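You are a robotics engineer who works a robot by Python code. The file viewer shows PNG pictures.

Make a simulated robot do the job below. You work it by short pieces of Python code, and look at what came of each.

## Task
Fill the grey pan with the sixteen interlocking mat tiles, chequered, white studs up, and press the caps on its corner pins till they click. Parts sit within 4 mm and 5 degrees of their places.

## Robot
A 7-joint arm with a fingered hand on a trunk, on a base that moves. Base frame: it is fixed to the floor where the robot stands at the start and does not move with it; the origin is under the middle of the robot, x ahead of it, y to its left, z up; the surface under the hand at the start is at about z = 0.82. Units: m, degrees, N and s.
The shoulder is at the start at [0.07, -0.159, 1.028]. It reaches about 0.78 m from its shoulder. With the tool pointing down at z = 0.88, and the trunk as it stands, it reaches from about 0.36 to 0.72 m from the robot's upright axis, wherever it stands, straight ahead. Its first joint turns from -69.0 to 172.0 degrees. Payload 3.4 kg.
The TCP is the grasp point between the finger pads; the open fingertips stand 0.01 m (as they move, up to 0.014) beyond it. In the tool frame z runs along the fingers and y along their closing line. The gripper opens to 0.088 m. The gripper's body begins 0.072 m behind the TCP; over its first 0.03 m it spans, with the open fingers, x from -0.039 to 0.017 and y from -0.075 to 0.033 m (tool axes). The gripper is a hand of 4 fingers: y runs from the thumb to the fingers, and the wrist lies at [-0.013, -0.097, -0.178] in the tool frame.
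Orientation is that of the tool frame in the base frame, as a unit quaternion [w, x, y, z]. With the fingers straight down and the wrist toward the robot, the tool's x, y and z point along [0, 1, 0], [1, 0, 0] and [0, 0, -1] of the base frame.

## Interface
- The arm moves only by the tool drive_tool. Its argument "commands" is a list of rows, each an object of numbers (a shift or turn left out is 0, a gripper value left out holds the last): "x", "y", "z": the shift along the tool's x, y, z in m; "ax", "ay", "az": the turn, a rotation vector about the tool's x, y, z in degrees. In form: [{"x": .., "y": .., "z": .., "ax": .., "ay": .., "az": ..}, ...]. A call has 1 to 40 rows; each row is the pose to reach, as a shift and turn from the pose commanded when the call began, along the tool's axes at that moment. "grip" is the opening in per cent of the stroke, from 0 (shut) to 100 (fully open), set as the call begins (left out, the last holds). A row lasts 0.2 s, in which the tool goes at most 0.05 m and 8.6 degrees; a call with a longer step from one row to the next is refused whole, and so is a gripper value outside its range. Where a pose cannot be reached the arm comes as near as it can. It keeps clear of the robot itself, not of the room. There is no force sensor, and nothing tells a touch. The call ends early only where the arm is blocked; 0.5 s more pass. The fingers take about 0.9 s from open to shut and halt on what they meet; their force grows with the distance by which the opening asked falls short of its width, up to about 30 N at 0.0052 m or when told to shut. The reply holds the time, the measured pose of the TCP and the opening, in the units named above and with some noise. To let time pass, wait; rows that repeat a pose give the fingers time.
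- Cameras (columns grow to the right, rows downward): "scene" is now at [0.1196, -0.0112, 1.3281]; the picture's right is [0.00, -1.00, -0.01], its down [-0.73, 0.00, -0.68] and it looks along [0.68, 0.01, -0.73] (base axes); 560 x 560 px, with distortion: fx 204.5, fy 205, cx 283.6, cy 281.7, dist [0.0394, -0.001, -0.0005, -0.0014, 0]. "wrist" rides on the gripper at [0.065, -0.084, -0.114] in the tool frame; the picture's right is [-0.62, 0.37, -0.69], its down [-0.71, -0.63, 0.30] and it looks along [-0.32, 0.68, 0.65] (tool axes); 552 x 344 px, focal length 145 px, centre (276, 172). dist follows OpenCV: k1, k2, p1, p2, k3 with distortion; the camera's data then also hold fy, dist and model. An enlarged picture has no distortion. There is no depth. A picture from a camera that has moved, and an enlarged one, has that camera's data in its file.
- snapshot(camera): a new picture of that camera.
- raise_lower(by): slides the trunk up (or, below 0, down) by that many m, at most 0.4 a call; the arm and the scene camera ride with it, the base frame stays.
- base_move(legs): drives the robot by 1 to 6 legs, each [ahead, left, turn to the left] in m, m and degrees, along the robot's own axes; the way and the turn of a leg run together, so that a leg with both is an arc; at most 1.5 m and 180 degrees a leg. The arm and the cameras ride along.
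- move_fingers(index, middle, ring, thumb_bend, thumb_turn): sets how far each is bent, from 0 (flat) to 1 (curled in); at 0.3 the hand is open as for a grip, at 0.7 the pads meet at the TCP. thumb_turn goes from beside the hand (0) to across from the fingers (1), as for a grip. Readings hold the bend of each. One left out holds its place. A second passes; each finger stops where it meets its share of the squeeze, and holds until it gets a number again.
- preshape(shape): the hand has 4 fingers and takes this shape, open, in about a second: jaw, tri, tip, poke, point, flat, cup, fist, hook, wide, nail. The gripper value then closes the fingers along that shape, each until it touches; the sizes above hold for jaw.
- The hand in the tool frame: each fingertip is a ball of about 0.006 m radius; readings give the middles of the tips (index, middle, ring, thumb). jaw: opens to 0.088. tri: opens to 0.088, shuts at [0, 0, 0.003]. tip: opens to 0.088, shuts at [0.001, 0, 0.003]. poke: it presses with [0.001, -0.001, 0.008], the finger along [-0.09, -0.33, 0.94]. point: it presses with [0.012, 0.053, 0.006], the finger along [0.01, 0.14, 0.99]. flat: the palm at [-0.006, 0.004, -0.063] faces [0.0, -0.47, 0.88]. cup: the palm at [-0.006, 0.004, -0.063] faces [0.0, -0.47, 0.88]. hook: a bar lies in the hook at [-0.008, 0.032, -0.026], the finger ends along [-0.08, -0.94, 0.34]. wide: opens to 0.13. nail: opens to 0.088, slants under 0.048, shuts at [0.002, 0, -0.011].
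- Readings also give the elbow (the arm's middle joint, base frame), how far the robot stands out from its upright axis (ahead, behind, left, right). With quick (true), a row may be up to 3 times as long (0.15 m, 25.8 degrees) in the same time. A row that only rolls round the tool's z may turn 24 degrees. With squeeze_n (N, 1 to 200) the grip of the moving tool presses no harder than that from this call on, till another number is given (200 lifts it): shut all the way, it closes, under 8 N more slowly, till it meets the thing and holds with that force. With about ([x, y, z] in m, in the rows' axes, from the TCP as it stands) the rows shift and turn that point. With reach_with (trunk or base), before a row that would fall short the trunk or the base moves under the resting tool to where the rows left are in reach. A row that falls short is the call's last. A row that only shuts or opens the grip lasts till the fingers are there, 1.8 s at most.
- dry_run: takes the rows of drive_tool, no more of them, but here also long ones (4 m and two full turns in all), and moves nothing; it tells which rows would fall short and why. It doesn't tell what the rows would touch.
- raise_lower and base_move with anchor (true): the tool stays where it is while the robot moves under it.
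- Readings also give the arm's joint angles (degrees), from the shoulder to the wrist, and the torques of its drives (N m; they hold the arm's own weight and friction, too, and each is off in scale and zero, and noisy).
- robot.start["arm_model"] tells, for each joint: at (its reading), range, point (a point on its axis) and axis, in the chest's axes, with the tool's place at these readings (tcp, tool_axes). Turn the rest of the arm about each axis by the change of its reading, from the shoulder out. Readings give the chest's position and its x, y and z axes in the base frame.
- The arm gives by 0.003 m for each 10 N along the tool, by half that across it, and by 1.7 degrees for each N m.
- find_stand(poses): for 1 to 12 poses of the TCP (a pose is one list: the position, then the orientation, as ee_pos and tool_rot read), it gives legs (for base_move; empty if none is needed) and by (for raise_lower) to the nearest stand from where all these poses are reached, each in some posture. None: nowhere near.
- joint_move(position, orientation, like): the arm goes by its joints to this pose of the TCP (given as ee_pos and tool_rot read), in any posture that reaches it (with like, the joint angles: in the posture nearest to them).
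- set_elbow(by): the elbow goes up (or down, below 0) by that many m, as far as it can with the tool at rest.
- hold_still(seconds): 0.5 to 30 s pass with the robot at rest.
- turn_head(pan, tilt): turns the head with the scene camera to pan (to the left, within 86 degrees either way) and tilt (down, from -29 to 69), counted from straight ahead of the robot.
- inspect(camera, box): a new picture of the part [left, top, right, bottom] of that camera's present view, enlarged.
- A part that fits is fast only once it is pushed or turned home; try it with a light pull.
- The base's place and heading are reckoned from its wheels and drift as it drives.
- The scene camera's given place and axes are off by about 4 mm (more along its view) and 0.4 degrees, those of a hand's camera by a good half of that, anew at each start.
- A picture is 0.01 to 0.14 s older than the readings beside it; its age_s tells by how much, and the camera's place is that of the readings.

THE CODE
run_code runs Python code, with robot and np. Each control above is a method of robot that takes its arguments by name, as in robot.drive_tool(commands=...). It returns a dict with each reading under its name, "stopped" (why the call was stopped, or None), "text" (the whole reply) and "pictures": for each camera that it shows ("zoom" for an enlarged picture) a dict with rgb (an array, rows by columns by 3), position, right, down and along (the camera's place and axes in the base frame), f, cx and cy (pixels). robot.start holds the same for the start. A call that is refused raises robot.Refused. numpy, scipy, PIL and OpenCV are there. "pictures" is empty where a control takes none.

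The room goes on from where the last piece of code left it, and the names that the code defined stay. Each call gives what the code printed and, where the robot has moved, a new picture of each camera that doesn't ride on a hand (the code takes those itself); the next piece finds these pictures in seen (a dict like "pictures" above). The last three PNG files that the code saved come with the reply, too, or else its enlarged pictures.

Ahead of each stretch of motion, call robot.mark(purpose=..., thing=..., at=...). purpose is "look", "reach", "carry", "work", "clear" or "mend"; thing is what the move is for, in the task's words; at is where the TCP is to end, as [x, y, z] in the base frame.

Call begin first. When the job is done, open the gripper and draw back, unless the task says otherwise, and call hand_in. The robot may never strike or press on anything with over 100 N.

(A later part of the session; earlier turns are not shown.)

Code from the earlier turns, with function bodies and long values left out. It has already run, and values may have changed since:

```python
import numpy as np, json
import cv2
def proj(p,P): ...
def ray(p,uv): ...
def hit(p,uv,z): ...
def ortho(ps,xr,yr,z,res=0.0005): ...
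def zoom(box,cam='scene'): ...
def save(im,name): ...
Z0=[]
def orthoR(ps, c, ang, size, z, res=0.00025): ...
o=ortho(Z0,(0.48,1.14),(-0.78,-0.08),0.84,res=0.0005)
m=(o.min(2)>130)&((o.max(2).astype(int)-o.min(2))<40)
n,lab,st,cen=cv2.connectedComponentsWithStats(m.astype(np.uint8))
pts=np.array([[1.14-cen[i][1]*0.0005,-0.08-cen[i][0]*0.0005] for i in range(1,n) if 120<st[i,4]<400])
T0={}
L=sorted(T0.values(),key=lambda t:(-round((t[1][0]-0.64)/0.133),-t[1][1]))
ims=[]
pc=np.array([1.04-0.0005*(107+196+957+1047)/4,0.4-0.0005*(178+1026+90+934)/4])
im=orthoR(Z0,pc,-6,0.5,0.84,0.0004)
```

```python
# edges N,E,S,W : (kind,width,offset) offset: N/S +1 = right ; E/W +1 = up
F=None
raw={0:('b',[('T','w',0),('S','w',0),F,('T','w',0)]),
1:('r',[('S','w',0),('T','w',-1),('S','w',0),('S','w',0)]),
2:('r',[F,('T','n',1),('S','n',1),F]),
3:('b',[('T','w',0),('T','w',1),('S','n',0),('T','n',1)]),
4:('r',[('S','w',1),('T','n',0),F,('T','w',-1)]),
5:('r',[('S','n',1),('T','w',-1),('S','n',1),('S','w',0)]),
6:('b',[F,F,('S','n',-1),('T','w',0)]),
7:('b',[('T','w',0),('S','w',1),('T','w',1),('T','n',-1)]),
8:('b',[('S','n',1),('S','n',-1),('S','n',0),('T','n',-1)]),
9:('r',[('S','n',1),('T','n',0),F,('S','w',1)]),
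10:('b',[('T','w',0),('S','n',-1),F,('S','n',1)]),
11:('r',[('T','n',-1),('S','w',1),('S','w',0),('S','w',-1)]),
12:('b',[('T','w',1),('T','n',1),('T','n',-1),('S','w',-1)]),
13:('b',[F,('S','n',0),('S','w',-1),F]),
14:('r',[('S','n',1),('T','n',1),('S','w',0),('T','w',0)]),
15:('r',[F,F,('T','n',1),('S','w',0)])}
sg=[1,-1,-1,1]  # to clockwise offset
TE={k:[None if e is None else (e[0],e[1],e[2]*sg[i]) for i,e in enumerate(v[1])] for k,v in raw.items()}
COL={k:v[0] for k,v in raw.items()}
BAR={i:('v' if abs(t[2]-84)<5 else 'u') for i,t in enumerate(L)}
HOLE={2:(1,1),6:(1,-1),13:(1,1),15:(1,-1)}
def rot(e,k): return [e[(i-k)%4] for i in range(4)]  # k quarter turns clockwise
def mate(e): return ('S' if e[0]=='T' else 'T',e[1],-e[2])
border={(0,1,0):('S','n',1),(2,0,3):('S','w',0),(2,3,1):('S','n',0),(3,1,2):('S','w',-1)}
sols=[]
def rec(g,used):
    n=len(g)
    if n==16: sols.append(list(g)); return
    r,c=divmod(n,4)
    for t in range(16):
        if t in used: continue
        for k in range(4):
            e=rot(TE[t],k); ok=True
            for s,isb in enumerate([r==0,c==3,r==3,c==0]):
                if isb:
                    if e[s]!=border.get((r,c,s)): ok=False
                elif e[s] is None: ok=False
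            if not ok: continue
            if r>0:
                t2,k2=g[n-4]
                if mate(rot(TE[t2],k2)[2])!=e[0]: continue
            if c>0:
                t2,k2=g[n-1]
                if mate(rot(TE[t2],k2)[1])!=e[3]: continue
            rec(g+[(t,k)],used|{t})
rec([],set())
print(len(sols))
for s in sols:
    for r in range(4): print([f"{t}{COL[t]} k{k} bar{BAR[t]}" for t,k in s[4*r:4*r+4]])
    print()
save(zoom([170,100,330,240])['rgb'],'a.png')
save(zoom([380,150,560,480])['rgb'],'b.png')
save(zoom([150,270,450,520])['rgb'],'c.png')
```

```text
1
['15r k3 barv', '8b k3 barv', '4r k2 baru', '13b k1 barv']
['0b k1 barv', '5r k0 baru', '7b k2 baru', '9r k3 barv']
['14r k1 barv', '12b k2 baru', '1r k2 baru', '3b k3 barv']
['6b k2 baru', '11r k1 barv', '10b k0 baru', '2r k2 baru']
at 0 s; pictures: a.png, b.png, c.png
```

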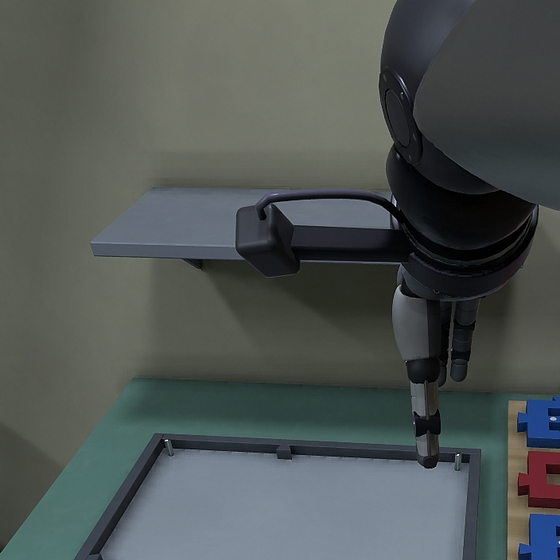

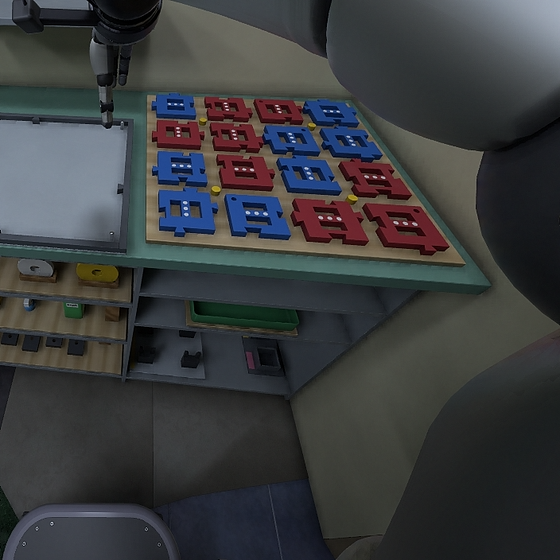

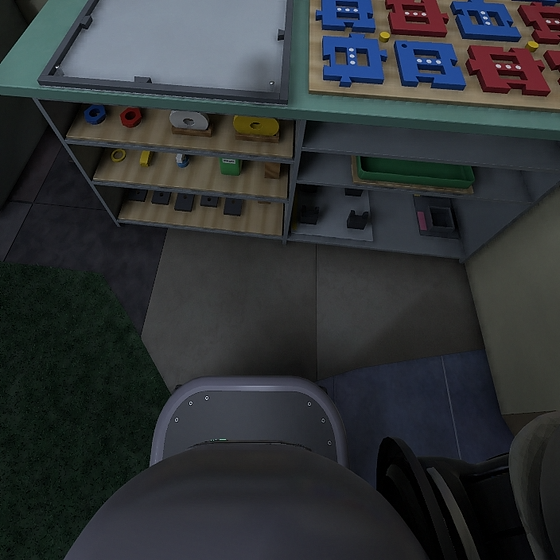

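```python
SOL=sols[0]
za=zoom([170,100,330,240]); zb=zoom([380,150,560,480]); zc=zoom([150,270,450,520])
A0=np.radians(-6); R0=np.array([[np.cos(A0),np.sin(A0),0],[-np.sin(A0),np.cos(A0),0],[0,0,1]])
def tf(P): return np.round(np.asarray(P)@R0.T,3)
print('floor wall',tf(hit(zc,[[467,258],[503,412],[120,222],[285,240]],0)))
print('base',tf(hit(zc,[[250,377],[152,440],[345,440]],0.25)))
print('table',tf(hit(zb,[[490,286],[352,97],[0,86]],0.82)), tf(hit(za,[[133,378]],0.82)))
def hitu(p,uv,u):
    d=ray(p,uv)@R0.T; o=R0@p['position']; t=(u-o[0])/d[...,0]; return np.round(o+d*t[...,None],3)
for u in (1.12,1.15,1.2):
    s=hitu(za,[[152,187],[380,191]],u); print(u,s, tf(hit(za,[[91,241],[235,243]],s[0][2])))
pw=robot.start['pictures']['wrist']; print({k:v for k,v in pw.items() if k!='rgb'})
def tri(obs):
    A=np.zeros((3,3)); b=np.zeros(3)
    for p,uv in obs:
        d=ray(p,uv); d=d/np.linalg.norm(d); M=np.eye(3)-np.outer(d,d); A+=M; b+=M@p['position']
    X=np.linalg.solve(A,b); return X,[np.round(proj(p,X)[0]-uv,1) for p,uv in obs]
zw=zoom([200,0,380,180],'wrist'); save(zw['rgb'],'a.png')
zw2=zoom([10,20,310,260],'wrist'); save(zw2['rgb'],'b.png')
zw3=zoom([200,130,360,344],'wrist'); save(zw3['rgb'],'c.png')
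print(zw['rgb'].shape,zw['f'])
```

```text
floor wall [[ 0.611 -0.639  0.   ]
 [ 0.233 -0.629  0.   ]
 [ 0.609  0.515  0.   ]
 [ 0.607 -0.053  0.   ]]
base [[ 0.213  0.02   0.25 ]
 [ 0.092  0.206  0.25 ]
 [ 0.133 -0.181  0.25 ]]
table [[ 0.518 -0.613  0.82 ]
 [ 1.158 -0.63   0.82 ]
 [ 1.133  0.393  0.82 ]] [[1.137 0.516 0.82 ]]
1.12 [[1.12  0.413 1.075]
 [1.12  0.13  1.076]] [[0.923 0.412 1.075]
 [0.929 0.258 1.075]]
1.15 [[1.15  0.426 1.068]
 [1.15  0.134 1.069]] [[0.945 0.423 1.068]
 [0.951 0.266 1.068]]
1.2 [[1.2   0.446 1.055]
 [1.2   0.14  1.056]] [[0.987 0.444 1.055]
 [0.993 0.279 1.055]]
{'position': array([0.461 , 0.0374, 1.218 ]), 'right': array([ 0.3686, -0.6203,  0.6924]), 'down': array([-0.6279, -0.7154, -0.3065]), 'along': array([ 0.6855, -0.3218, -0.6532]), 'f': 145.3, 'cx': 276.0, 'cy': 172.0, 'age_s': 0.026}
(344, 552, 3) 277.7
at 0 s; pictures: a.png, b.png, c.png
```

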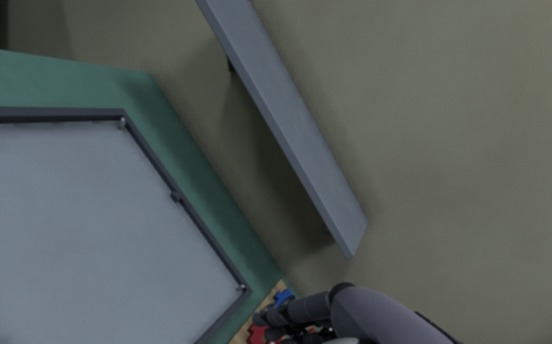

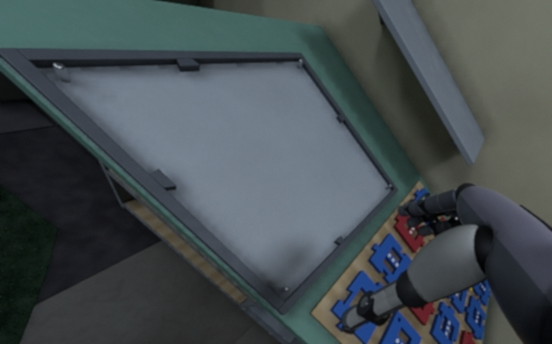

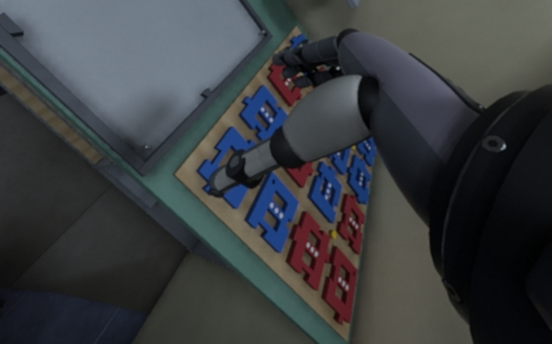

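```python
def zoomat(cam,P,k=6,base=None):
    p=base if base is not None else robot.snapshot(camera=cam)['pictures'][cam]
    uv,_=proj(p,np.asarray(P,float)); h,w=p['rgb'].shape[:2]
    bw,bh=w/k,h/k
    x0=np.clip(uv[0]-bw/2,0,w-bw); y0=np.clip(uv[1]-bh/2,0,h-bh)
    return robot.inspect(camera=cam,box=[float(x0),float(y0),float(x0+bw),float(y0+bh)])['pictures']['zoom']
ps0=robot.start['pictures']['scene']
def fromt(u,v,z): return R0.T@np.array([u,v,z])
pcu=R0@np.array([pc[0],pc[1],0.84]); print(pcu)
ZW=[zoomat('wrist',fromt(pcu[0]+a*0.2,pcu[1]+b*0.2,0.84),6,pw) for a,b in[(1,1),(1,-1),(-1,1),(-1,-1)]]
save(np.vstack([np.hstack([ZW[0]['rgb'],ZW[1]['rgb']]),np.hstack([ZW[2]['rgb'],ZW[3]['rgb']])]),'a.png')
ZW2=[zoomat('wrist',[*L[i][0],0.84],6,pw) for i in (12,14)]+[zoomat('wrist',fromt(0.96,0.0,1.06),4,pw),zoomat('wrist',fromt(0.96,0.4,1.06),4,pw)]
save(np.vstack([np.hstack([ZW2[0]['rgb'],ZW2[1]['rgb']]),np.hstack([ZW2[2]['rgb'],ZW2[3]['rgb']])]),'b.png')
print(ZW[0]['f'])
print(tf(hitu(zw,[[367,224]],1.15)@R0))
```

```text
[0.73480731 0.19940062 0.84      ]
870.9
[[ 1.15  -0.041  1.065]]
at 0 s; pictures: a.png, b.png
```

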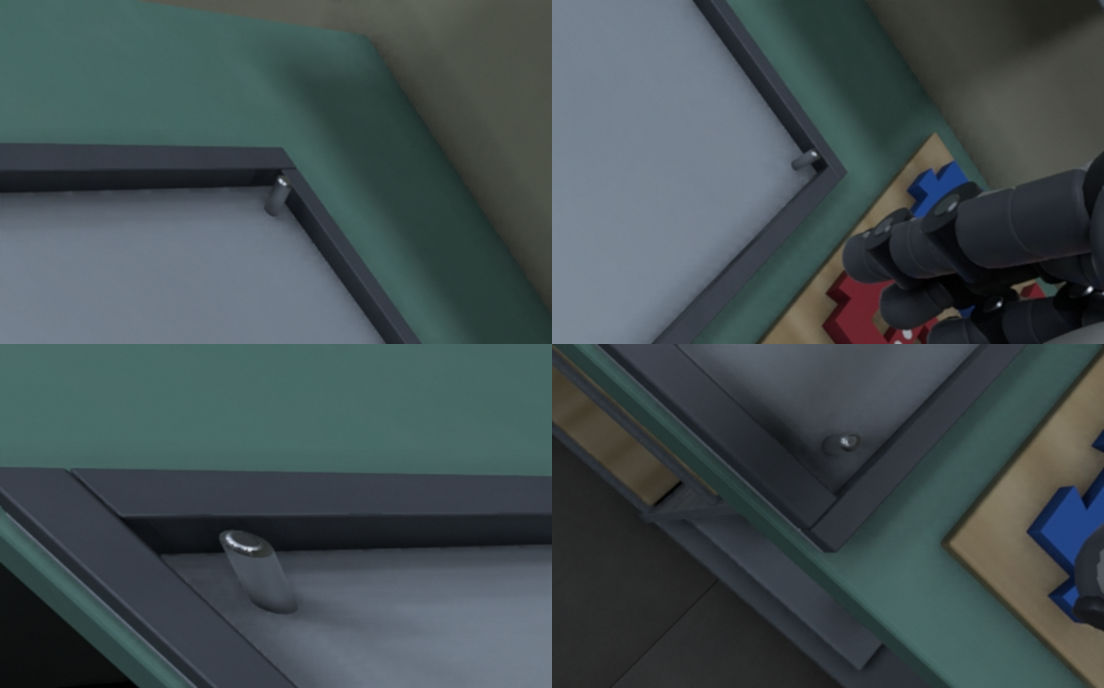

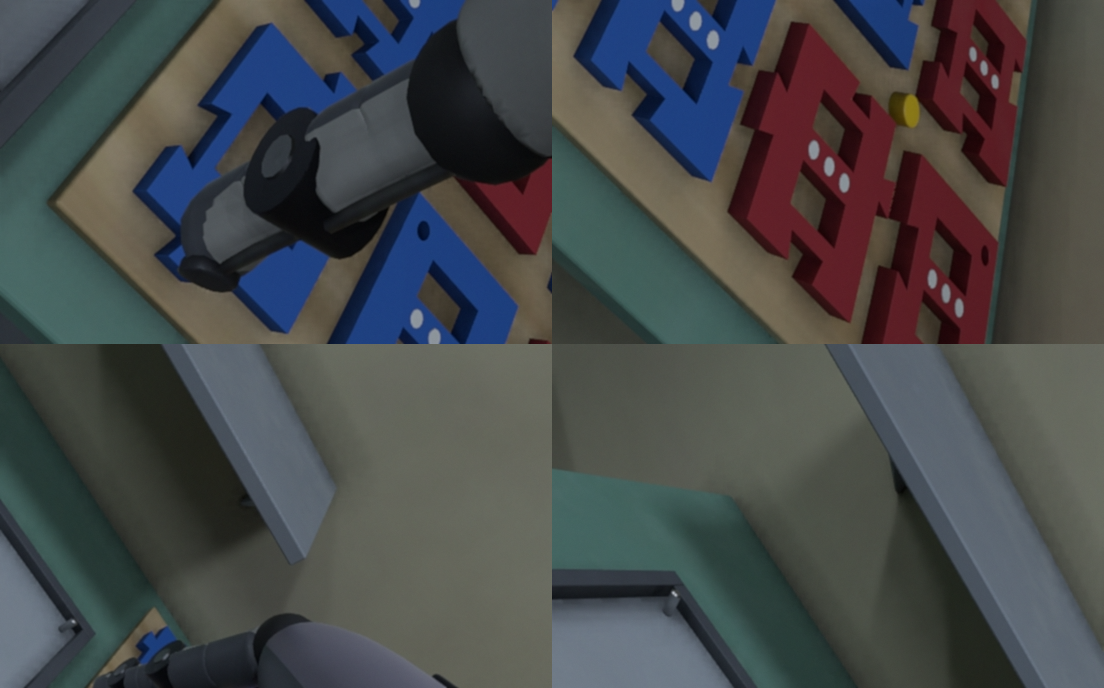

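```python
def sc(P): return (ps0,proj(ps0,P)[0])
def o2(px,py): return np.array([1.04-0.0005*py,0.4-0.0005*px,0.84])
for P,p,uv in [(o2(178,107),ZW[0],(282,148)),(o2(1026,196),ZW[1],(846-552,172)),(o2(934,1047),ZW[3],(834-552,550-344)),
  ([*L[14][0],0.84],ZW2[1],(829-552,166)),([*L[15][0],0.84],ZW2[1],(946-552,293)),([*L[11][0],0.84],ZW2[1],(985-552,68)),([*L[13][0],0.84],ZW2[1],(696-552,21))]:
    X,e=tri([sc(np.array(P)),(p,np.array(uv))]); print(np.round(X,4),e)
```

```text
[0.9994 0.3162 0.8334] [array([-0.1, -0.1]), array([0.2, 1.6])]
[ 0.9624 -0.1151  0.8275] [array([-0.1,  0.1]), array([0.8, 0.1])]
[ 0.526  -0.0689  0.8287] [array([ 0.2, -0.1]), array([-1.6, -0.6])]
[ 0.5923 -0.4563  0.8367] [array([ 0.1, -0.1]), array([-0.7, -0.1])]
[ 0.5792 -0.5911  0.8356] [array([ 0.1, -0.1]), array([-0.5, -0.1])]
[ 0.7124 -0.6049  0.8365] [array([ 0.1, -0.1]), array([-0.5, -0. ])]
[ 0.6052 -0.3225  0.838 ] [array([ 0.2, -0.2]), array([-1.4, -0.1])]
at 0 s; pictures: none, as the robot has not moved
```

```python
import time, os
print(os.cpu_count())
from scipy.spatial.transform import Rotation as Rot
from scipy.optimize import least_squares
AM=robot.start['arm_model']
AT=np.array(AM['at']); PT=np.array(AM['point']); AX=np.array(AM['axis']); AX/=np.linalg.norm(AX,axis=1)[:,None]; RG=np.array(AM['range'])
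def rodr(a,t):
    K=np.array([[0,-a[2],a[1]],[a[2],0,-a[0]],[-a[1],a[0],0]]); return np.eye(3)+np.sin(t)*K+(1-np.cos(t))*K@K
def fk(q):
    R=np.eye(3); t=np.zeros(3); pts=[]; axs=[]
    for i in range(7):
        pts.append(R@PT[i]+t); axs.append(R@AX[i])
        Ri=rodr(AX[i],np.radians(q[i]-AT[i])); t=t+R@(PT[i]-Ri@PT[i]); R=R@Ri
    return R@np.array(AM['tcp'])+t, R@np.array(AM['tool_axes']).T, np.array(pts), np.array(axs)
print(np.linalg.norm(PT[3]-PT[1]),np.linalg.norm(PT[5]-PT[3]))
for q4 in (2,10,20,40,60,90,120,144):
    q=AT.copy(); q[3]=q4; p=fk(q)[2]; print(q4,round(np.linalg.norm(p[5]-p[1]),3))
print(np.round(fk(np.zeros(7))[2],3), np.round(fk(np.zeros(7))[3],2))
def Rdown(yaw):
    return Rot.from_euler('z',yaw,degrees=True).as_matrix()@np.array([[0,1,0],[1,0,0],[0,0,-1.]])
def quat(R):
    q=Rot.from_matrix(R).as_quat(); return [float(q[3]),float(q[0]),float(q[1]),float(q[2])]
def Rq(q): return Rot.from_quat([q[1],q[2],q[3],q[0]]).as_matrix()
CU=[0.900,0.798,0.696,0.594]; CV=[0.3565,0.2545,0.1525,0.0505]; TU=[1.041,0.906,0.771,0.636]; TV=[-0.124,-0.258,-0.392,-0.526]
def pose(u,v,z,yaw): return [float(x) for x in fromt(u,v,z)]+quat(Rdown(yaw-6))
for i,(t,k) in enumerate(SOL):
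    py,qy={0:(-90,-90),1:(0,-90),2:(-90,90),3:(0,90)}[k]
    r=robot.find_stand(poses=[pose(TU[t//4],TV[t%4],0.83,py),pose(CU[i//4],CV[i%4],0.825,qy)])
    print(i,t,k,r['text'] if r else r)
```

```text
2
0.2811388624861387 0.29368297533224497
2 0.573
10 0.575
20 0.573
40 0.557
60 0.524
90 0.445
120 0.336
144 0.231
[[ 0.078 -0.083 -0.001]
 [ 0.078 -0.15  -0.   ]
 [ 0.077 -0.151 -0.084]
 [ 0.047 -0.152 -0.28 ]
 [ 0.075 -0.153 -0.374]
 [ 0.073 -0.155 -0.572]
 [ 0.073 -0.155 -0.627]] [[ 0.   -1.    0.01]
 [-1.   -0.    0.01]
 [-0.01 -0.01 -1.  ]
 [-0.    1.   -0.01]
 [-0.01 -0.01 -1.  ]
 [ 0.   -1.    0.01]
 [-0.01 -0.01 -1.  ]]
0 15 3 legs: [[0.3, -0.15, 0.0], [0.0, 0.0, 90.0]]
by: 0.0
1 8 3 legs: [[0.3, 0.075, 0.0], [0.0, 0.0, 60.0]]
by: 0.0
2 4 2 legs: [[0.3, 0.075, 0.0], [0.0, 0.0, 60.0]]
by: 0.0
3 13 1 legs: [[0.3, 0.15, 0.0], [0.0, 0.0, 15.0]]
by: 0.0
4 0 1 legs: [[0.3, 0.075, 0.0], [0.0, 0.0, 60.0]]
by: 0.0
5 5 0 legs: [[0.3, 0.075, 0.0], [0.0, 0.0, 60.0]]
by: 0.0
6 7 2 legs: [[0.3, -0.375, 0.0], [0.0, 0.0, 90.0]]
by: 0.0
7 9 3 legs: [[0.3, 0.0, 0.0]]
by: 0.0
8 14 1 legs: [[0.3, 0.15, 0.0], [0.0, 0.0, 15.0]]
by: 0.0
9 12 2 legs: [[0.225, 0.075, 0.0]]
by: 0.0
10 1 2 legs: None
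by: None
11 3 3 legs: [[0.3, -0.375, 0.0], [0.0, 0.0, 90.0]]
by: 0.0
12 6 2 legs: [[0.3, 0.0, 0.0]]
by: 0.0
13 11 1 legs: [[0.3, -0.225, 0.0], [0.0, 0.0, 90.0]]
by: 0.0
14 10 0 legs: [[0.3, 0.0, 0.0]]
by: 0.0
15 2 2 legs: [[0.3, -0.375, 0.0], [0.0, 0.0, 90.0]]
by: 0.0
at 0 s; pictures: scene
```

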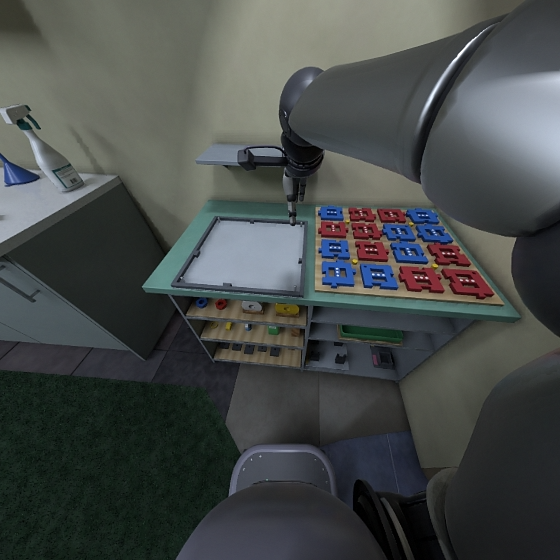

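```python
S0=np.array([0.078,-0.151,0.]); E0=np.array([-0.03,0,-0.28]); W0=np.array([0,0,-0.572]); WT=np.array([-0.013,-0.097,-0.178])
Rt0=fk(np.zeros(7))[1]
def Ry(a):
    c,s=np.cos(a),np.sin(a); o=np.zeros_like(a); i=o+1
    return np.stack([np.stack([c,o,s],-1),np.stack([o,i,o],-1),np.stack([-s,o,c],-1)],-2)
q4s=np.radians(np.arange(12,145,0.5)); w0s=E0+Ry(q4s)@(W0-E0); d4s=np.linalg.norm(w0s,axis=1)
def ik(Pc,Rc,sw):
    # Pc,Rc in chest frame; sw: swivel array (deg; 0 = elbow up, + = elbow to the right)
    W=Pc+Rc@WT-S0; d=np.linalg.norm(W)
    if d>d4s[0] or d<d4s[-1]: return None
    q4=np.interp(-d,-d4s,q4s); R4=Ry(np.array(q4)); w0=E0+R4@(W0-E0)
    a0=w0/np.linalg.norm(w0); e0=E0-a0*(E0@a0); e0/=np.linalg.norm(e0); F0=np.stack([a0,e0,np.cross(a0,e0)],1)
    a=W/d; up=np.array([0,0,1.])-a*a[2]; up/=np.linalg.norm(up); rt=np.cross(a,up)
    s=np.radians(sw); e=np.cos(s)[:,None]*up+np.sin(s)[:,None]*rt
    F1=np.stack([np.broadcast_to(a,e.shape),e,np.cross(a,e)],2); Rs=F1@F0.T
    eu=-Rot.from_matrix(Rs).as_euler('YXZ',degrees=True)
    alt=np.stack([(eu[:,0]+360)%360-180,180-eu[:,1],(eu[:,2]+360)%360-180],1)
    def mg(q,i0): return np.minimum(q-RG[i0:i0+3,0],RG[i0:i0+3,1]-q).min(1)
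    eu=np.where((mg(alt,0)>mg(eu,0))[:,None],alt,eu)
    Rw=np.swapaxes(Rs@R4,1,2)@Rc@Rt0.T
    ew=-Rot.from_matrix(Rw).as_euler('ZYZ',degrees=True)
    q=np.concatenate([eu,np.full((len(sw),1),np.degrees(q4)),ew],1)
    return q,S0+Rs@E0,W+S0,d
r=robot.start; Ca=np.array(r['chest axes']); Cp=np.array(r['chest position'])
o=ik(Ca@(np.array(r['ee_pos'])-Cp),Ca@Rq(r['tool_rot']),np.array([0,10,20,30.])); print(np.round(o[0]),np.round(o[1],3),o[3])
SW=np.arange(-40,101,10.)
def Rz(a): return Rot.from_euler('z',a,degrees=True).as_matrix()
def evalpose(st,u,v,z,yaw):
    bu,bv,h,dz=st; Rb=Rz(h); cp=np.array([bu,bv,1.028+dz])+Rb@np.array([-0.008,-0.008,0])
    o=ik(Rb.T@(np.array([u,v,z])-cp),Rb.T@Rdown(yaw),SW)
    if o is None: return -99,None
    q,E,W,d=o; m=np.minimum(q-RG[:,0],RG[:,1]-q); m[:,3]=np.minimum(RG[3,1]-q[:,3],(0.573-d)*1000)
    m=m.min(1); Ew=E@Rb.T+cp
    m=np.minimum(m,(Ew[:,1]+0.63-0.08)*500); m=np.minimum(m,(Ew[:,2]-0.93)*500)
    m=np.minimum(m,(np.linalg.norm(W[:2])-0.28)*500)
    i=m.argmax(); return m[i],(SW[i],np.round(q[i]))
OPT={0:[(-90,-90),(90,90)],1:[(0,-90),(180,90)],2:[(-90,90),(90,-90)],3:[(0,90),(180,-90)]}
import itertools,warnings; warnings.filterwarnings('ignore')
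ST=[(bu,bv,h,dz) for bu in(0.2,0.26,0.32) for bv in np.round(np.arange(-0.3,0.45,0.1),2) for h in(0,30,60,90) for dz in(0.0,0.1)]
t0=time.time()
PK={};PL={}
for st in ST:
    for i,(t,k) in enumerate(SOL):
        for j,(a,b) in enumerate(OPT[k]):
            bad=(a==90 and t%4==3) or (a==180 and t<4) or (a==0 and False)
            PK[st,i,j]=-99 if bad else evalpose(st,TU[t//4],TV[t%4],0.83,a)[0]
            PL[st,i,j]=evalpose(st,CU[i//4],CV[i%4],0.83,b)[0]
print(time.time()-t0)
for i,(t,k) in enumerate(SOL):
    for j in (0,1):
        b=sorted(ST,key=lambda s:-min(PK[s,i,j],PL[s,i,j]))[:3]
        print(divmod(i,4),t,OPT[k][j],[(tuple(float(x) for x in s),round(min(PK[s,i,j],PL[s,i,j]))) for s in b])
```

```text
[[165.  -5.  17.  82. -14. -47.  23.]
 [162.   1.  24.  82. -27. -50.  31.]
 [159.   7.  32.  82. -39. -53.  38.]
 [155.  13.  40.  82. -50. -58.  44.]] [[ 0.179 -0.119  0.261]
 [ 0.189 -0.146  0.259]
 [ 0.201 -0.171  0.252]
 [ 0.215 -0.194  0.242]] 0.4720450233606774
15.16950511932373
(0, 0) 15 (0, 90) [((0.32, 0.1, 30.0, 0.0), 31), ((0.32, 0.0, 60.0, 0.1), 19), ((0.32, 0.1, 30.0, 0.1), 18)]
(0, 0) 15 (180, -90) [((0.2, -0.3, 0.0, 0.0), -99), ((0.2, -0.3, 0.0, 0.1), -99), ((0.2, -0.3, 30.0, 0.0), -99)]
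(0, 1) 8 (0, 90) [((0.26, 0.3, 30.0, 0.1), 45), ((0.32, 0.4, 0.0, 0.0), 43), ((0.32, 0.4, 30.0, 0.1), 42)]
(0, 1) 8 (180, -90) [((0.32, 0.1, 90.0, 0.1), 38), ((0.32, 0.2, 60.0, 0.1), 36), ((0.32, 0.0, 90.0, 0.1), 35)]
(0, 2) 4 (-90, 90) [((0.26, 0.0, 60.0, 0.1), 56), ((0.32, 0.3, 30.0, 0.1), 55), ((0.32, 0.2, 30.0, 0.1), 51)]
(0, 2) 4 (90, -90) [((0.32, 0.1, 60.0, 0.1), 37), ((0.26, 0.0, 60.0, 0.0), 34), ((0.32, 0.0, 60.0, 0.1), 33)]
(0, 3) 13 (0, -90) [((0.32, 0.3, 30.0, 0.1), 41), ((0.32, 0.3, 0.0, 0.1), 40), ((0.32, 0.4, 0.0, 0.0), 39)]
(0, 3) 13 (180, 90) [((0.32, 0.2, 30.0, 0.1), 50), ((0.26, 0.1, 30.0, 0.1), 43), ((0.26, 0.1, 30.0, 0.0), 42)]
(1, 0) 0 (0, -90) [((0.32, 0.0, 90.0, 0.1), 39), ((0.32, 0.0, 90.0, 0.0), 33), ((0.32, 0.1, 60.0, 0.0), 23)]
(1, 0) 0 (180, 90) [((0.2, -0.3, 0.0, 0.0), -99), ((0.2, -0.3, 0.0, 0.1), -99), ((0.2, -0.3, 30.0, 0.0), -99)]
(1, 1) 5 (-90, -90) [((0.32, 0.0, 90.0, 0.1), 40), ((0.26, 0.0, 90.0, 0.0), 36), ((0.32, -0.1, 90.0, 0.1), 34)]
(1, 1) 5 (90, 90) [((0.32, -0.1, 30.0, 0.1), 40), ((0.26, -0.2, 60.0, 0.0), 36), ((0.32, -0.1, 30.0, 0.0), 36)]
(1, 2) 7 (-90, 90) [((0.32, -0.1, 30.0, 0.1), 56), ((0.26, -0.2, 60.0, 0.1), 53), ((0.32, -0.1, 30.0, 0.0), 50)]
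(1, 2) 7 (90, -90) [((0.2, -0.3, 0.0, 0.0), -99), ((0.2, -0.3, 0.0, 0.1), -99), ((0.2, -0.3, 30.0, 0.0), -99)]
(1, 3) 9 (0, 90) [((0.26, 0.2, 0.0, 0.1), 60), ((0.32, 0.3, 0.0, 0.1), 58), ((0.2, 0.2, 30.0, 0.1), 55)]
(1, 3) 9 (180, -90) [((0.32, -0.1, 90.0, 0.1), 33), ((0.26, 0.0, 60.0, 0.1), 33), ((0.26, -0.1, 90.0, 0.1), 31)]
(2, 0) 14 (0, -90) [((0.2, 0.1, 60.0, 0.0), 25), ((0.2, 0.1, 60.0, 0.1), 24), ((0.26, 0.1, 60.0, 0.0), 19)]
(2, 0) 14 (180, 90) [((0.26, 0.1, 30.0, 0.1), 44), ((0.26, 0.0, 30.0, 0.1), 42), ((0.32, 0.0, 30.0, 0.1), 42)]
(2, 1) 12 (-90, 90) [((0.2, 0.4, 0.0, 0.1), 48), ((0.2, 0.4, 30.0, 0.1), 44), ((0.2, 0.3, 0.0, 0.1), 38)]
(2, 1) 12 (90, -90) [((0.2, 0.3, 30.0, 0.0), 26), ((0.2, 0.3, 0.0, 0.0), 21), ((0.26, 0.3, 30.0, 0.0), 20)]
(2, 2) 1 (-90, 90) [((0.32, -0.2, 60.0, 0.0), 27), ((0.32, -0.2, 60.0, 0.1), 21), ((0.32, -0.3, 90.0, 0.0), 19)]
(2, 2) 1 (90, -90) [((0.2, -0.3, 0.0, 0.0), -99), ((0.2, -0.3, 0.0, 0.1), -99), ((0.2, -0.3, 30.0, 0.0), -99)]
(2, 3) 3 (0, 90) [((0.32, -0.3, 30.0, 0.0), 45), ((0.32, -0.3, 30.0, 0.1), 44), ((0.32, -0.3, 60.0, 0.1), 32)]
(2, 3) 3 (180, -90) [((0.2, -0.3, 0.0, 0.0), -99), ((0.2, -0.3, 0.0, 0.1), -99), ((0.2, -0.3, 30.0, 0.0), -99)]
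(3, 0) 6 (-90, 90) [((0.26, -0.1, 60.0, 0.1), 50), ((0.26, -0.2, 90.0, 0.1), 45), ((0.26, -0.2, 60.0, 0.1), 44)]
(3, 0) 6 (90, -90) [((0.2, -0.3, 0.0, 0.0), -99), ((0.2, -0.3, 0.0, 0.1), -99), ((0.2, -0.3, 30.0, 0.0), -99)]
(3, 1) 11 (0, -90) [((0.2, -0.2, 90.0, 0.1), 22), ((0.2, -0.2, 90.0, 0.0), 20), ((0.26, -0.2, 90.0, 0.1), 20)]
(3, 1) 11 (180, 90) [((0.32, -0.3, 90.0, 0.1), 38), ((0.32, -0.3, 60.0, 0.1), 37), ((0.32, -0.1, 30.0, 0.1), 36)]
(3, 2) 10 (-90, -90) [((0.2, -0.1, 90.0, 0.1), 31), ((0.2, -0.2, 90.0, 0.1), 30), ((0.2, -0.1, 90.0, 0.0), 29)]
(3, 2) 10 (90, 90) [((0.2, -0.2, 30.0, 0.1), 40), ((0.2, -0.2, 60.0, 0.1), 34), ((0.2, -0.2, 30.0, 0.0), 33)]
(3, 3) 2 (-90, 90) [((0.32, -0.3, 60.0, 0.1), 19), ((0.32, -0.3, 60.0, 0.0), 14), ((0.32, -0.2, 30.0, 0.0), 5)]
(3, 3) 2 (90, -90) [((0.2, -0.3, 0.0, 0.0), -99), ((0.2, -0.3, 0.0, 0.1), -99), ((0.2, -0.3, 30.0, 0.0), -99)]
at 0 s; pictures: none, as the robot has not moved
```

```python
SW=np.arange(-10,71,10.)
ST=[(bu,float(bv),h,dz) for bu in(0.19,0.23,0.27,0.31) for bv in np.round(np.arange(-0.3,0.46,0.05),2) for h in(15,30,45,60,75) for dz in(0.0,0.1)]
t0=time.time()
PKa=np.full((len(ST),16,2),-99.);PLa=PKa.copy()
for n,st in enumerate(ST):
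    for i,(t,k) in enumerate(SOL):
        for j,(a,b) in enumerate(OPT[k]):
            bad=(a in(90,180) and t%4==3) or (a==180 and t<4)
            if bad: continue
            PKa[n,i,j]=evalpose(st,TU[t//4],TV[t%4],0.83,a)[0]
            PLa[n,i,j]=evalpose(st,CU[i//4],CV[i%4],0.83,b)[0]
print(time.time()-t0)
B=np.minimum(PKa,PLa); Bm=B.max(2)
for i in range(16):
    n=Bm[:,i].argmax(); print(divmod(i,4),SOL[i],ST[n],B[n,i].round())
cov=(Bm>=18)
for n in np.argsort(-cov.sum(1))[:14]: print(ST[n],[f"{SOL[i][0]}{'ab'[B[n,i].argmax()]}" for i in range(16) if cov[n,i]])
z1=zoom([220,425,350,505]); save(z1['rgb'],'a.png')
z2=zoom([280,290,450,390]); save(z2['rgb'],'b.png')
z3=zoom([0,230,170,344],'wrist'); save(np.clip(z3['rgb']*2.,0,255).astype(np.uint8),'c.png')
```

```text
45.6985399723053
(0, 0) (15, 3) (0.31, 0.1, 30, 0.0) [ 29. -99.]
(0, 1) (8, 3) (0.31, 0.4, 15, 0.1) [ 41. -99.]
(0, 2) (4, 2) (0.31, 0.25, 15, 0.1) [ 55. -99.]
(0, 3) (13, 1) (0.27, 0.35, 15, 0.1) [ 40. -99.]
(1, 0) (0, 1) (0.31, 0.1, 75, 0.0) [ 28. -99.]
(1, 1) (5, 0) (0.31, -0.05, 30, 0.1) [-99.  48.]
(1, 2) (7, 2) (0.31, -0.1, 30, 0.1) [ 50. -99.]
(1, 3) (9, 3) (0.23, 0.2, 15, 0.1) [ 51. -99.]
(2, 0) (14, 1) (0.27, 0.1, 45, 0.1) [10. 33.]
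(2, 1) (12, 2) (0.19, 0.45, 15, 0.1) [ 42. -99.]
(2, 2) (1, 2) (0.31, -0.2, 60, 0.0) [ 24. -99.]
(2, 3) (3, 3) (0.31, -0.3, 45, 0.1) [ 44. -99.]
(3, 0) (6, 2) (0.27, -0.05, 45, 0.1) [ 43. -99.]
(3, 1) (11, 1) (0.31, -0.05, 60, 0.1) [ 18. -99.]
(3, 2) (10, 0) (0.19, -0.15, 30, 0.1) [-1. 43.]
(3, 3) (2, 2) (0.31, -0.3, 60, 0.0) [ 15. -99.]
(0.31, -0.05, 45, 0.1) ['4a', '13b', '5b', '7a', '14b', '6a', '10a']
(0.27, 0.05, 45, 0.1) ['4a', '5a', '9a', '14b', '6a', '10a']
(0.27, 0.05, 45, 0.0) ['15a', '4a', '5a', '9b', '14b', '6a']
(0.27, 0.1, 30, 0.1) ['8a', '4a', '5a', '9a', '14b', '10a']
(0.27, -0.0, 60, 0.1) ['4a', '5a', '9a', '14b', '6a', '10a']
(0.31, 0.15, 45, 0.1) ['4a', '13b', '0a', '5a', '9a', '14b']
(0.27, -0.15, 60, 0.1) ['4a', '13b', '5b', '7a', '9b', '6a']
(0.27, -0.2, 60, 0.1) ['13b', '5b', '7a', '9b', '6a', '10b']
(0.27, -0.1, 45, 0.1) ['4a', '13b', '5b', '7a', '9b', '6a']
(0.31, -0.15, 45, 0.1) ['4a', '5b', '7a', '9b', '6a', '10b']
(0.31, -0.15, 60, 0.0) ['4a', '5b', '7a', '9b', '1a', '6a']
(0.27, 0.15, 30, 0.1) ['8a', '4a', '13b', '5a', '9a', '14b']
(0.31, -0.25, 60, 0.1) ['4a', '5b', '7a', '9b', '3a', '10b']
(0.31, -0.25, 60, 0.0) ['4a', '5b', '7a', '9b', '3a', '6a']
at 0 s; pictures: a.png, b.png, c.png
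```

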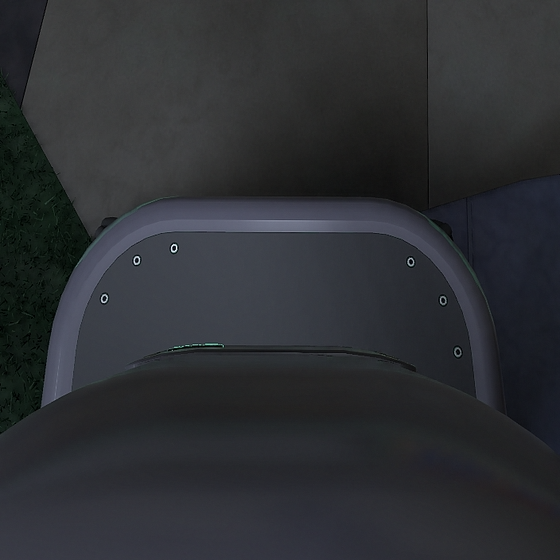

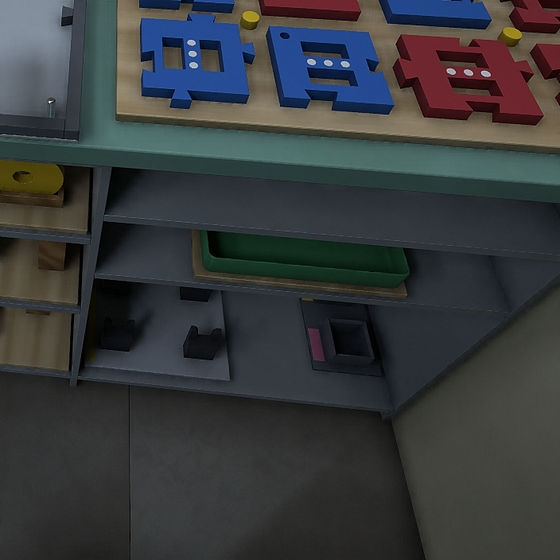

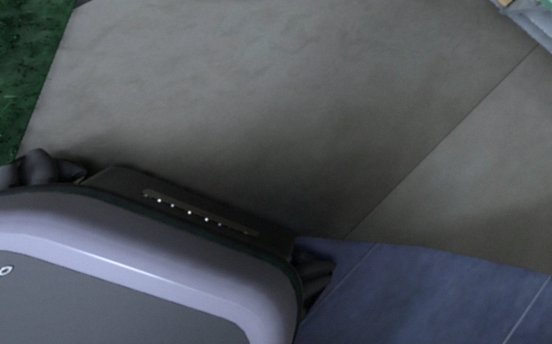

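```python
for z in (0.05,0.1):
    print(z,'wheels scene',np.round(hit(z1,[[105,218],[447,222],[452,232]],z),3)); print('wheels wrist',np.round(hit(z3,[[40,150],[20,158],[333,268],[330,283],[110,166],[293,233]],z),3))
for z in (0.15,0.2,0.25): print(z,np.round(hit(z1,[[280,197],[90,248],[47,340],[505,400],[465,245],[150,203]],z),3))
print(tri([(z1,np.array([174,248])),(z3,np.array([4,271]))]))
print(tf(hit(z2,[[73,386],[388,420]],0)))
print(hitu(z2,[[93,168],[73,386],[388,420],[558,240],[510,312],[104,217],[94,278]],0.607))
print(hitu(zc,[[35,100],[120,222]],0.607))
```

```text
0.05 wheels scene [[ 0.215  0.187  0.05 ]
 [ 0.212 -0.193  0.05 ]
 [ 0.204 -0.198  0.05 ]]
wheels wrist [[ 0.217  0.185  0.05 ]
 [ 0.205  0.191  0.05 ]
 [ 0.215 -0.188  0.05 ]
 [ 0.201 -0.199  0.05 ]
 [ 0.225  0.12   0.05 ]
 [ 0.231 -0.109  0.05 ]]
0.1 wheels scene [[ 0.211  0.18   0.1  ]
 [ 0.209 -0.186  0.1  ]
 [ 0.2   -0.19   0.1  ]]
wheels wrist [[ 0.227  0.179  0.1  ]
 [ 0.216  0.184  0.1  ]
 [ 0.226 -0.178  0.1  ]
 [ 0.212 -0.189  0.1  ]
 [ 0.235  0.117  0.1  ]
 [ 0.241 -0.102  0.1  ]]
0.15 [[ 0.225 -0.008  0.15 ]
 [ 0.184  0.184  0.15 ]
 [ 0.116  0.216  0.15 ]
 [ 0.076 -0.216  0.15 ]
 [ 0.187 -0.195  0.15 ]
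 [ 0.22   0.127  0.15 ]]
0.2 [[ 0.221 -0.008  0.2  ]
 [ 0.181  0.176  0.2  ]
 [ 0.116  0.206  0.2  ]
 [ 0.078 -0.207  0.2  ]
 [ 0.184 -0.187  0.2  ]
 [ 0.216  0.121  0.2  ]]
0.25 [[ 0.216 -0.008  0.25 ]
 [ 0.178  0.167  0.25 ]
 [ 0.116  0.196  0.25 ]
 [ 0.08  -0.199  0.25 ]
 [ 0.181 -0.179  0.25 ]
 [ 0.211  0.115  0.25 ]]
(array([0.17948825, 0.09096005, 0.23317503]), [array([ 0.3, -0.1]), array([-0.3, -0.2])])
[[ 0.593 -0.052  0.   ]
 [ 0.593 -0.621  0.   ]]
[[ 0.607 -0.037  0.668]
 [ 0.607 -0.053 -0.039]
 [ 0.607 -0.64  -0.041]
 [ 0.607 -0.591  0.601]
 [ 0.607 -0.629  0.415]
 [ 0.607 -0.059  0.565]
 [ 0.607 -0.059  0.4  ]]
[[0.607 0.534 0.666]
 [0.607 0.514 0.004]]
at 0 s; pictures: none, as the robot has not moved
```

```python
def bumax(h):
    a=np.radians(h); return 0.59-0.022-max(0.215*np.cos(a)+0.195*np.sin(a),0.23*np.cos(a),0.222*np.sin(a))
ST=[(round(bumax(h)-d,3),float(bv),h,dz) for d in(0,0.04,0.09) for bv in np.round(np.arange(-0.35,0.51,0.05),2) for h in(0,15,30,45,60,75,88) for dz in(0.0,0.05,0.1)]
t0=time.time()
PKa=np.full((len(ST),16,2),-99.);PLa=PKa.copy()
for n,st in enumerate(ST):
    for i,(t,k) in enumerate(SOL):
        for j,(a,b) in enumerate(OPT[k]):
            bad=(a in(90,180) and t%4==3) or (a==180 and t<4)
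            if bad: continue
            PKa[n,i,j]=evalpose(st,TU[t//4],TV[t%4],0.83,a)[0]
            PLa[n,i,j]=evalpose(st,CU[i//4],CV[i%4],0.83,b)[0]
print(time.time()-t0)
B=np.minimum(PKa,PLa); Bm=B.max(2)
for i in range(16):
    n=Bm[:,i].argmax(); print(divmod(i,4),SOL[i],ST[n],B[n,i].round())
cov=(Bm>=18)
for n in np.argsort(-cov.sum(1))[:14]: print(ST[n],[f"{SOL[i][0]}{'ab'[B[n,i].argmax()]}" for i in range(16) if cov[n,i]])
for h in (0,75,88):
  for dz in (0.0,0.1):
    print('h',h,'dz',dz)
    for i in range(16):
        for j in (0,):
            s=''
            for A_ in (PKa,PLa):
                s+=' |'+' '.join('%2d'%max(0,A_[n,i,j]) if A_[n,i,j]>0 else ' .' for n,st in enumerate(ST) if st[2]==h and st[3]==dz and st[0]==round(bumax(h),3))
            print('%2d'%SOL[i][0],divmod(i,4),s)
```

```text
4 40 44 49 53 38  1  .  .  .  . | .  .  .  .  .  .  .  .  5  8  .  .  .  .  .  .  .  .
 2 (3, 3)  | .  .  .  .  .  .  .  .  .  .  .  .  .  .  .  .  .  . | .  .  6 15  9  1  .  .  1  .  0  3  7 14 22 31 39 39
h 75 dz 0.0
15 (0, 0)  | .  .  .  .  .  .  .  .  .  .  .  .  .  .  .  .  .  . | .  .  .  .  6 38 47 35 30 27 32 25 19 13 11 14 17 21
 8 (0, 1)  | 5  .  .  .  .  .  .  .  .  .  .  .  0  1  2  .  .  . | .  .  7 39 47 35 30 28 32 25 18 13 11 14 18 21 24 15
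 4 (0, 2)  |37 35 29 24 21 20 17 11  8 11 14 17 20 23  6  .  .  . | 8 41 46 35 29 29 31 25 18 13 11 14 18 21 24 14  .  .
13 (0, 3)  | .  .  .  .  .  .  .  .  .  .  .  .  .  .  .  .  .  . | .  . 26 36 37 31 26 22 21 19 13  8  8 11 15 18 21 24
 0 (1, 0)  |34 28 36 30 24 19 16 19 22 26 25  .  .  .  .  .  .  . | .  .  .  .  .  . 14 24 25 26 27 24 20 16 12  9  5  0
 5 (1, 1)  |26 21 22 19 13  8 10 13 16 19 22 17  .  .  .  .  .  . | .  .  .  . 15 24 25 26 27 24 20 16 12  9  4  0  .  0
 7 (1, 2)  | 8 11 14 17 20 23  4  .  .  .  .  .  .  .  .  .  .  . |59 46 31 26 21 24 20 12  6  1  .  2  5  8 10 13 15  5
 9 (1, 3)  | .  .  .  .  .  .  .  .  .  .  1  2  .  .  .  .  .  . |31 26 21 24 20 12  5  1  .  2  5  8 10 13 15  4  .  .
14 (2, 0)  | .  .  .  .  .  .  .  .  .  .  .  .  .  .  .  .  .  . | .  .  .  .  . 11 14 15 16 17 18 13  5  .  .  .  .  .
12 (2, 1)  |20  9  0  .  .  .  .  .  .  .  .  .  .  .  .  .  .  . |46 63 50 38 24 18 10  3  .  .  .  .  .  .  .  .  0  2
 1 (2, 2)  |16 28 33 27 34 33 22  8  .  .  .  .  .  .  .  .  .  . |50 38 24 18 10  3  .  .  .  .  .  .  .  .  0  2  4  5
 3 (2, 3)  |22 26 24  .  .  .  .  .  .  .  .  .  .  .  .  .  .  . |24 17  9  3  .  .  .  .  .  .  .  .  0  2  4  5  5  .
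 6 (3, 0)  |19 15  9  9 12 15 18 21 24  .  .  .  .  .  .  .  .  . | . 28 55 54 39 27 15  5  .  .  .  .  .  .  .  .  .  .
11 (3, 1)  | .  .  .  .  0  1  2  .  .  .  .  .  .  .  .  .  .  . | .  .  .  4 11 16 19 22 12  1  .  .  .  .  .  .  .  .
10 (3, 2)  | 6  4  0  .  .  0  2  5  7  9 10  .  .  .  .  .  .  . | .  4 11 16 19 22 11  1  .  .  .  .  .  .  .  .  .  .
 2 (3, 3)  |29 32 35 26 13  .  .  .  .  .  .  .  .  .  .  .  .  . |14  4  .  .  .  .  .  .  .  .  .  .  .  .  .  .  .  .
h 75 dz 0.1
15 (0, 0)  | .  .  .  .  .  .  .  .  .  .  .  .  .  .  .  .  .  . | .  .  .  .  . 25 54 65 45 47 40 34 29 26 26 28 29 30
 8 (0, 1)  |11  4  .  .  .  .  1  0  6  8  7  7  6  5  4  .  .  . | .  .  . 26 55 65 45 47 40 33 29 26 26 28 29 30 30  3
 4 (0, 2)  |32 32 33 33 33 28 24 24 24 26 28 30 31 27  .  .  .  . | . 28 56 65 44 47 39 33 28 26 26 28 29 30 30  1  .  .
13 (0, 3)  | .  .  .  .  .  .  .  .  .  .  .  .  .  .  .  .  .  . | .  . 20 32 32 32 32 32 30 24 24 23 24 27 29 30 31 15
 0 (1, 0)  |49 43 44 38 33 30 30 33 36 38 12  .  .  .  .  .  .  . | .  .  .  .  .  .  2 21 21 21 21 20 18 14 10  7 11 10
 5 (1, 1)  |33 33 30 23 24 23 25 28 30 31 31  5  .  .  .  .  .  . | .  .  .  .  4 21 21 21 21 20 18 14 10  7 10 10 11 14
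 7 (1, 2)  |24 26 28 30 31 26  .  .  .  .  .  .  .  .  .  .  .  . |65 62 51 34 35 29 26 23 18 16 15 13 15 16 16 16 16  .
 9 (1, 3)  | .  .  .  0  2  4  9  8  7  6  6  5  .  .  .  .  .  . |50 33 34 29 25 23 18 16 15 13 15 16 16 16 16  .  .  .
14 (2, 0)  | .  .  .  .  .  .  .  .  .  .  .  .  .  .  .  .  .  . | .  .  .  .  .  0 12 12 13 14 16 16 11  4  0  .  .  0
12 (2, 1)  |24 15  6  .  .  .  .  .  .  .  6  3  0  .  1  0  .  . |33 69 55 43 32 23 15  9  5  2  2  4  3  3  1  4  4  4
 1 (2, 2)  | 3 15 23 27 26 20 10  .  .  .  .  .  .  .  .  .  .  . |55 42 32 23 15  9  5  2  2  4  3  3  1  4  4  4  4  5
 3 (2, 3)  |36 38 11  .  .  .  .  .  .  .  .  .  .  .  .  .  .  . |31 22 15  9  4  2  2  4  3  3  1  5  4  4  4  5  .  .
 6 (3, 0)  |25 24 24 24 27 29 31 31 16  .  .  .  .  .  .  .  .  . | . 15 52 54 39 31 21 11  2  .  .  .  .  .  .  .  3  .
11 (3, 1)  | 6  8  7  7  6  5  4  .  .  .  .  .  .  .  .  .  .  . | .  .  .  6 13 19 24 28 17  7  .  .  .  .  .  .  .  .
10 (3, 2)  | 2  8  6  7  8 11 16 16 16 15 14  .  .  .  .  .  .  . | .  6 13 19 24 28 17  7  .  .  .  .  .  .  .  .  .  .
 2 (3, 3)  |26 26 22 13  1  .  .  .  .  .  .  .  .  .  .  .  .  . |20 10  1  .  .  .  .  .  .  0  3  .  .  .  .  .  .  .
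h 88 dz 0.0
15 (0, 0)  | .  .  .  .  .  .  .  .  .  .  .  .  .  .  .  .  .  . | .  .  .  6 40 37 30 35 29 21 13  7  8 10 11 13 14 15
 8 (0, 1)  | .  .  .  .  .  .  .  .  .  .  .  .  .  .  .  .  .  . | .  7 41 37 29 36 28 21 13  7  8 10 11 13 14 15 15  .
 4 (0, 2)  |30 24 18 17 12  6  5  7  8 10 11 12 13 13  .  .  .  . |42 36 29 36 28 20 13  7  8 10 11 13 14 15 15  .  .  .
13 (0, 3)  | .  .  .  .  .  .  .  .  .  .  .  .  .  .  .  .  .  . | . 26 35 32 26 20 16 15  8  4  5  7  8 10 11 12 12  8
 0 (1, 0)  |33 25 18 12 13 14 16 17 18 19 12  .  .  .  .  .  .  . | .  .  .  .  . 10 23 24 25 26 21 17 12  8  4  0  .  .
 5 (1, 1)  |17 15  8  5  6  8  9 11 12 13 13  .  .  .  .  .  .  . | .  .  . 11 23 24 25 26 21 17 12  8  4  0  .  .  .  .
 7 (1, 2)  | 8 10 11 12 13 13  .  .  .  .  .  .  .  .  .  .  .  . |34 28 23 29 20 11  5  0  .  .  0  1  2  3  4  4  3  .
 9 (1, 3)  | .  .  .  .  .  .  .  .  .  .  .  .  .  .  .  .  .  . |22 29 20 10  4  0  .  .  0  1  2  3  4  4  3  .  .  .
14 (2, 0)  | .  .  .  .  .  .  .  .  .  .  .  .  .  .  .  .  .  . | .  .  .  .  5 13 14 15 16 17 14  5  .  .  .  .  .  .
12 (2, 1)  |11  1  .  .  .  .  .  .  .  .  .  .  .  .  .  .  .  . |59 47 29 23 18 10  3  .  .  .  .  .  .  .  .  .  .  .
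 1 (2, 2)  |26 32 30 27 29 30 23  5  .  .  .  .  .  .  .  .  .  . |29 23 18  9  2  .  .  .  .  .  .  .  .  .  .  .  .  .
 3 (2, 3)  |18 19 10  .  .  .  .  .  .  .  .  .  .  .  .  .  .  . |18  9  2  .  .  .  .  .  .  .  .  .  .  .  .  .  .  .
 6 (3, 0)  | 4  6  7  9 10 12 12 13 10  .  .  .  .  .  .  .  .  . |18 65 57 42 29 17  6  .  .  .  .  .  .  .  .  .  .  .
11 (3, 1)  | .  .  .  .  .  .  .  .  .  .  .  .  .  .  .  .  .  . | .  .  3 11 16 20 23 14  3  .  .  .  .  .  .  .  .  .
10 (3, 2)  | 0  .  .  .  .  .  .  .  .  .  .  .  .  .  .  .  .  . | 4 11 16 20 23 13  2  .  .  .  .  .  .  .  .  .  .  .
 2 (3, 3)  |27 28 30 28 11  .  .  .  .  .  .  .  .  .  .  .  .  . | 5  .  .  .  .  .  .  .  .  .  .  .  .  .  .  .  .  .
h 88 dz 0.1
15 (0, 0)  | .  .  .  .  .  .  .  .  .  .  .  .  .  .  .  .  .  . | .  .  .  . 27 57 54 45 37 30 25 23 24 23 22 22 23 22
 8 (0, 1)  | 4  .  .  .  .  .  .  2  0  .  .  .  .  .  .  .  .  . | .  . 28 58 53 44 36 30 25 23 24 23 22 23 23 22 19  .
 4 (0, 2)  |31 31 31 24 20 21 22 23 23 23 22 21 19 10  .  .  .  . |29 59 53 44 36 30 25 23 24 23 22 23 23 22 18  .  .  .
13 (0, 3)  | .  .  .  .  .  .  .  .  .  .  .  .  .  .  .  .  .  . | . 20 30 30 30 30 28 20 20 21 22 23 23 22 21 19 17  .
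 0 (1, 0)  |41 34 29 26 28 29 29 29 28 26  .  .  .  .  .  .  .  . | .  .  .  .  .  . 20 20 20 20 19 17 13  9  3  3  4  6
 5 (1, 1)  |27 20 21 21 23 23 23 22 21 20 17  .  .  .  .  .  .  . | .  .  .  . 20 20 20 20 19 17 13  8  3  3  4  6  8 12
 7 (1, 2)  |23 23 22 21 19  9  .  .  .  .  .  .  .  .  .  .  .  . |62 43 41 34 28 22 17 13 12  9 11  9  8  9 10  8  5  .
 9 (1, 3)  | .  .  .  .  0  1  .  .  .  .  .  .  .  .  .  .  .  . |41 33 28 22 17 13 12  9 11  9  8  9 10  8  5  .  .  .
14 (2, 0)  | .  .  .  .  .  .  .  .  .  .  .  .  .  .  .  .  .  . | .  .  .  .  . 11 11 12 15 18 16 11  4  .  .  .  .  1
12 (2, 1)  |16  7  .  .  .  .  .  .  .  .  .  .  .  .  .  .  .  . |71 57 44 33 23 15  9  4  0  0  1  3  .  .  .  .  .  .
 1 (2, 2)  |24 33 38 38 33 24 10  .  .  .  .  .  .  .  .  .  .  . |44 31 23 15  8  3  0  0  1  2  .  .  .  .  .  .  .  .
 3 (2, 3)  |28 26  .  .  .  .  .  .  .  .  .  .  .  .  .  .  .  . |23 15  8  3  0  0  1  2  .  .  .  .  .  .  .  .  .  .
 6 (3, 0)  |21 22 23 23 23 22 20 18  .  .  .  .  .  .  .  .  .  . | 6 53 58 41 31 22 12  3  .  .  .  .  .  .  .  .  .  .
11 (3, 1)  | 0  .  .  .  .  .  .  .  .  .  .  .  .  .  .  .  .  . | .  .  4 13 19 25 29 19  9  0  .  .  .  .  .  .  .  .
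10 (3, 2)  | 1  1  1  3  4  8  6  5  3  1  .  .  .  .  .  .  .  . | 5 13 20 25 29 19  8  .  .  .  .  .  .  .  .  .  .  .
 2 (3, 3)  |38 35 27 15  .  .  .  .  .  .  .  .  .  .  .  .  .  . |11  2  .  .  .  .  .  .  .  .  .  .  .  .  .  .  .  .
at 0 s; pictures: none, as the robot has not moved
```

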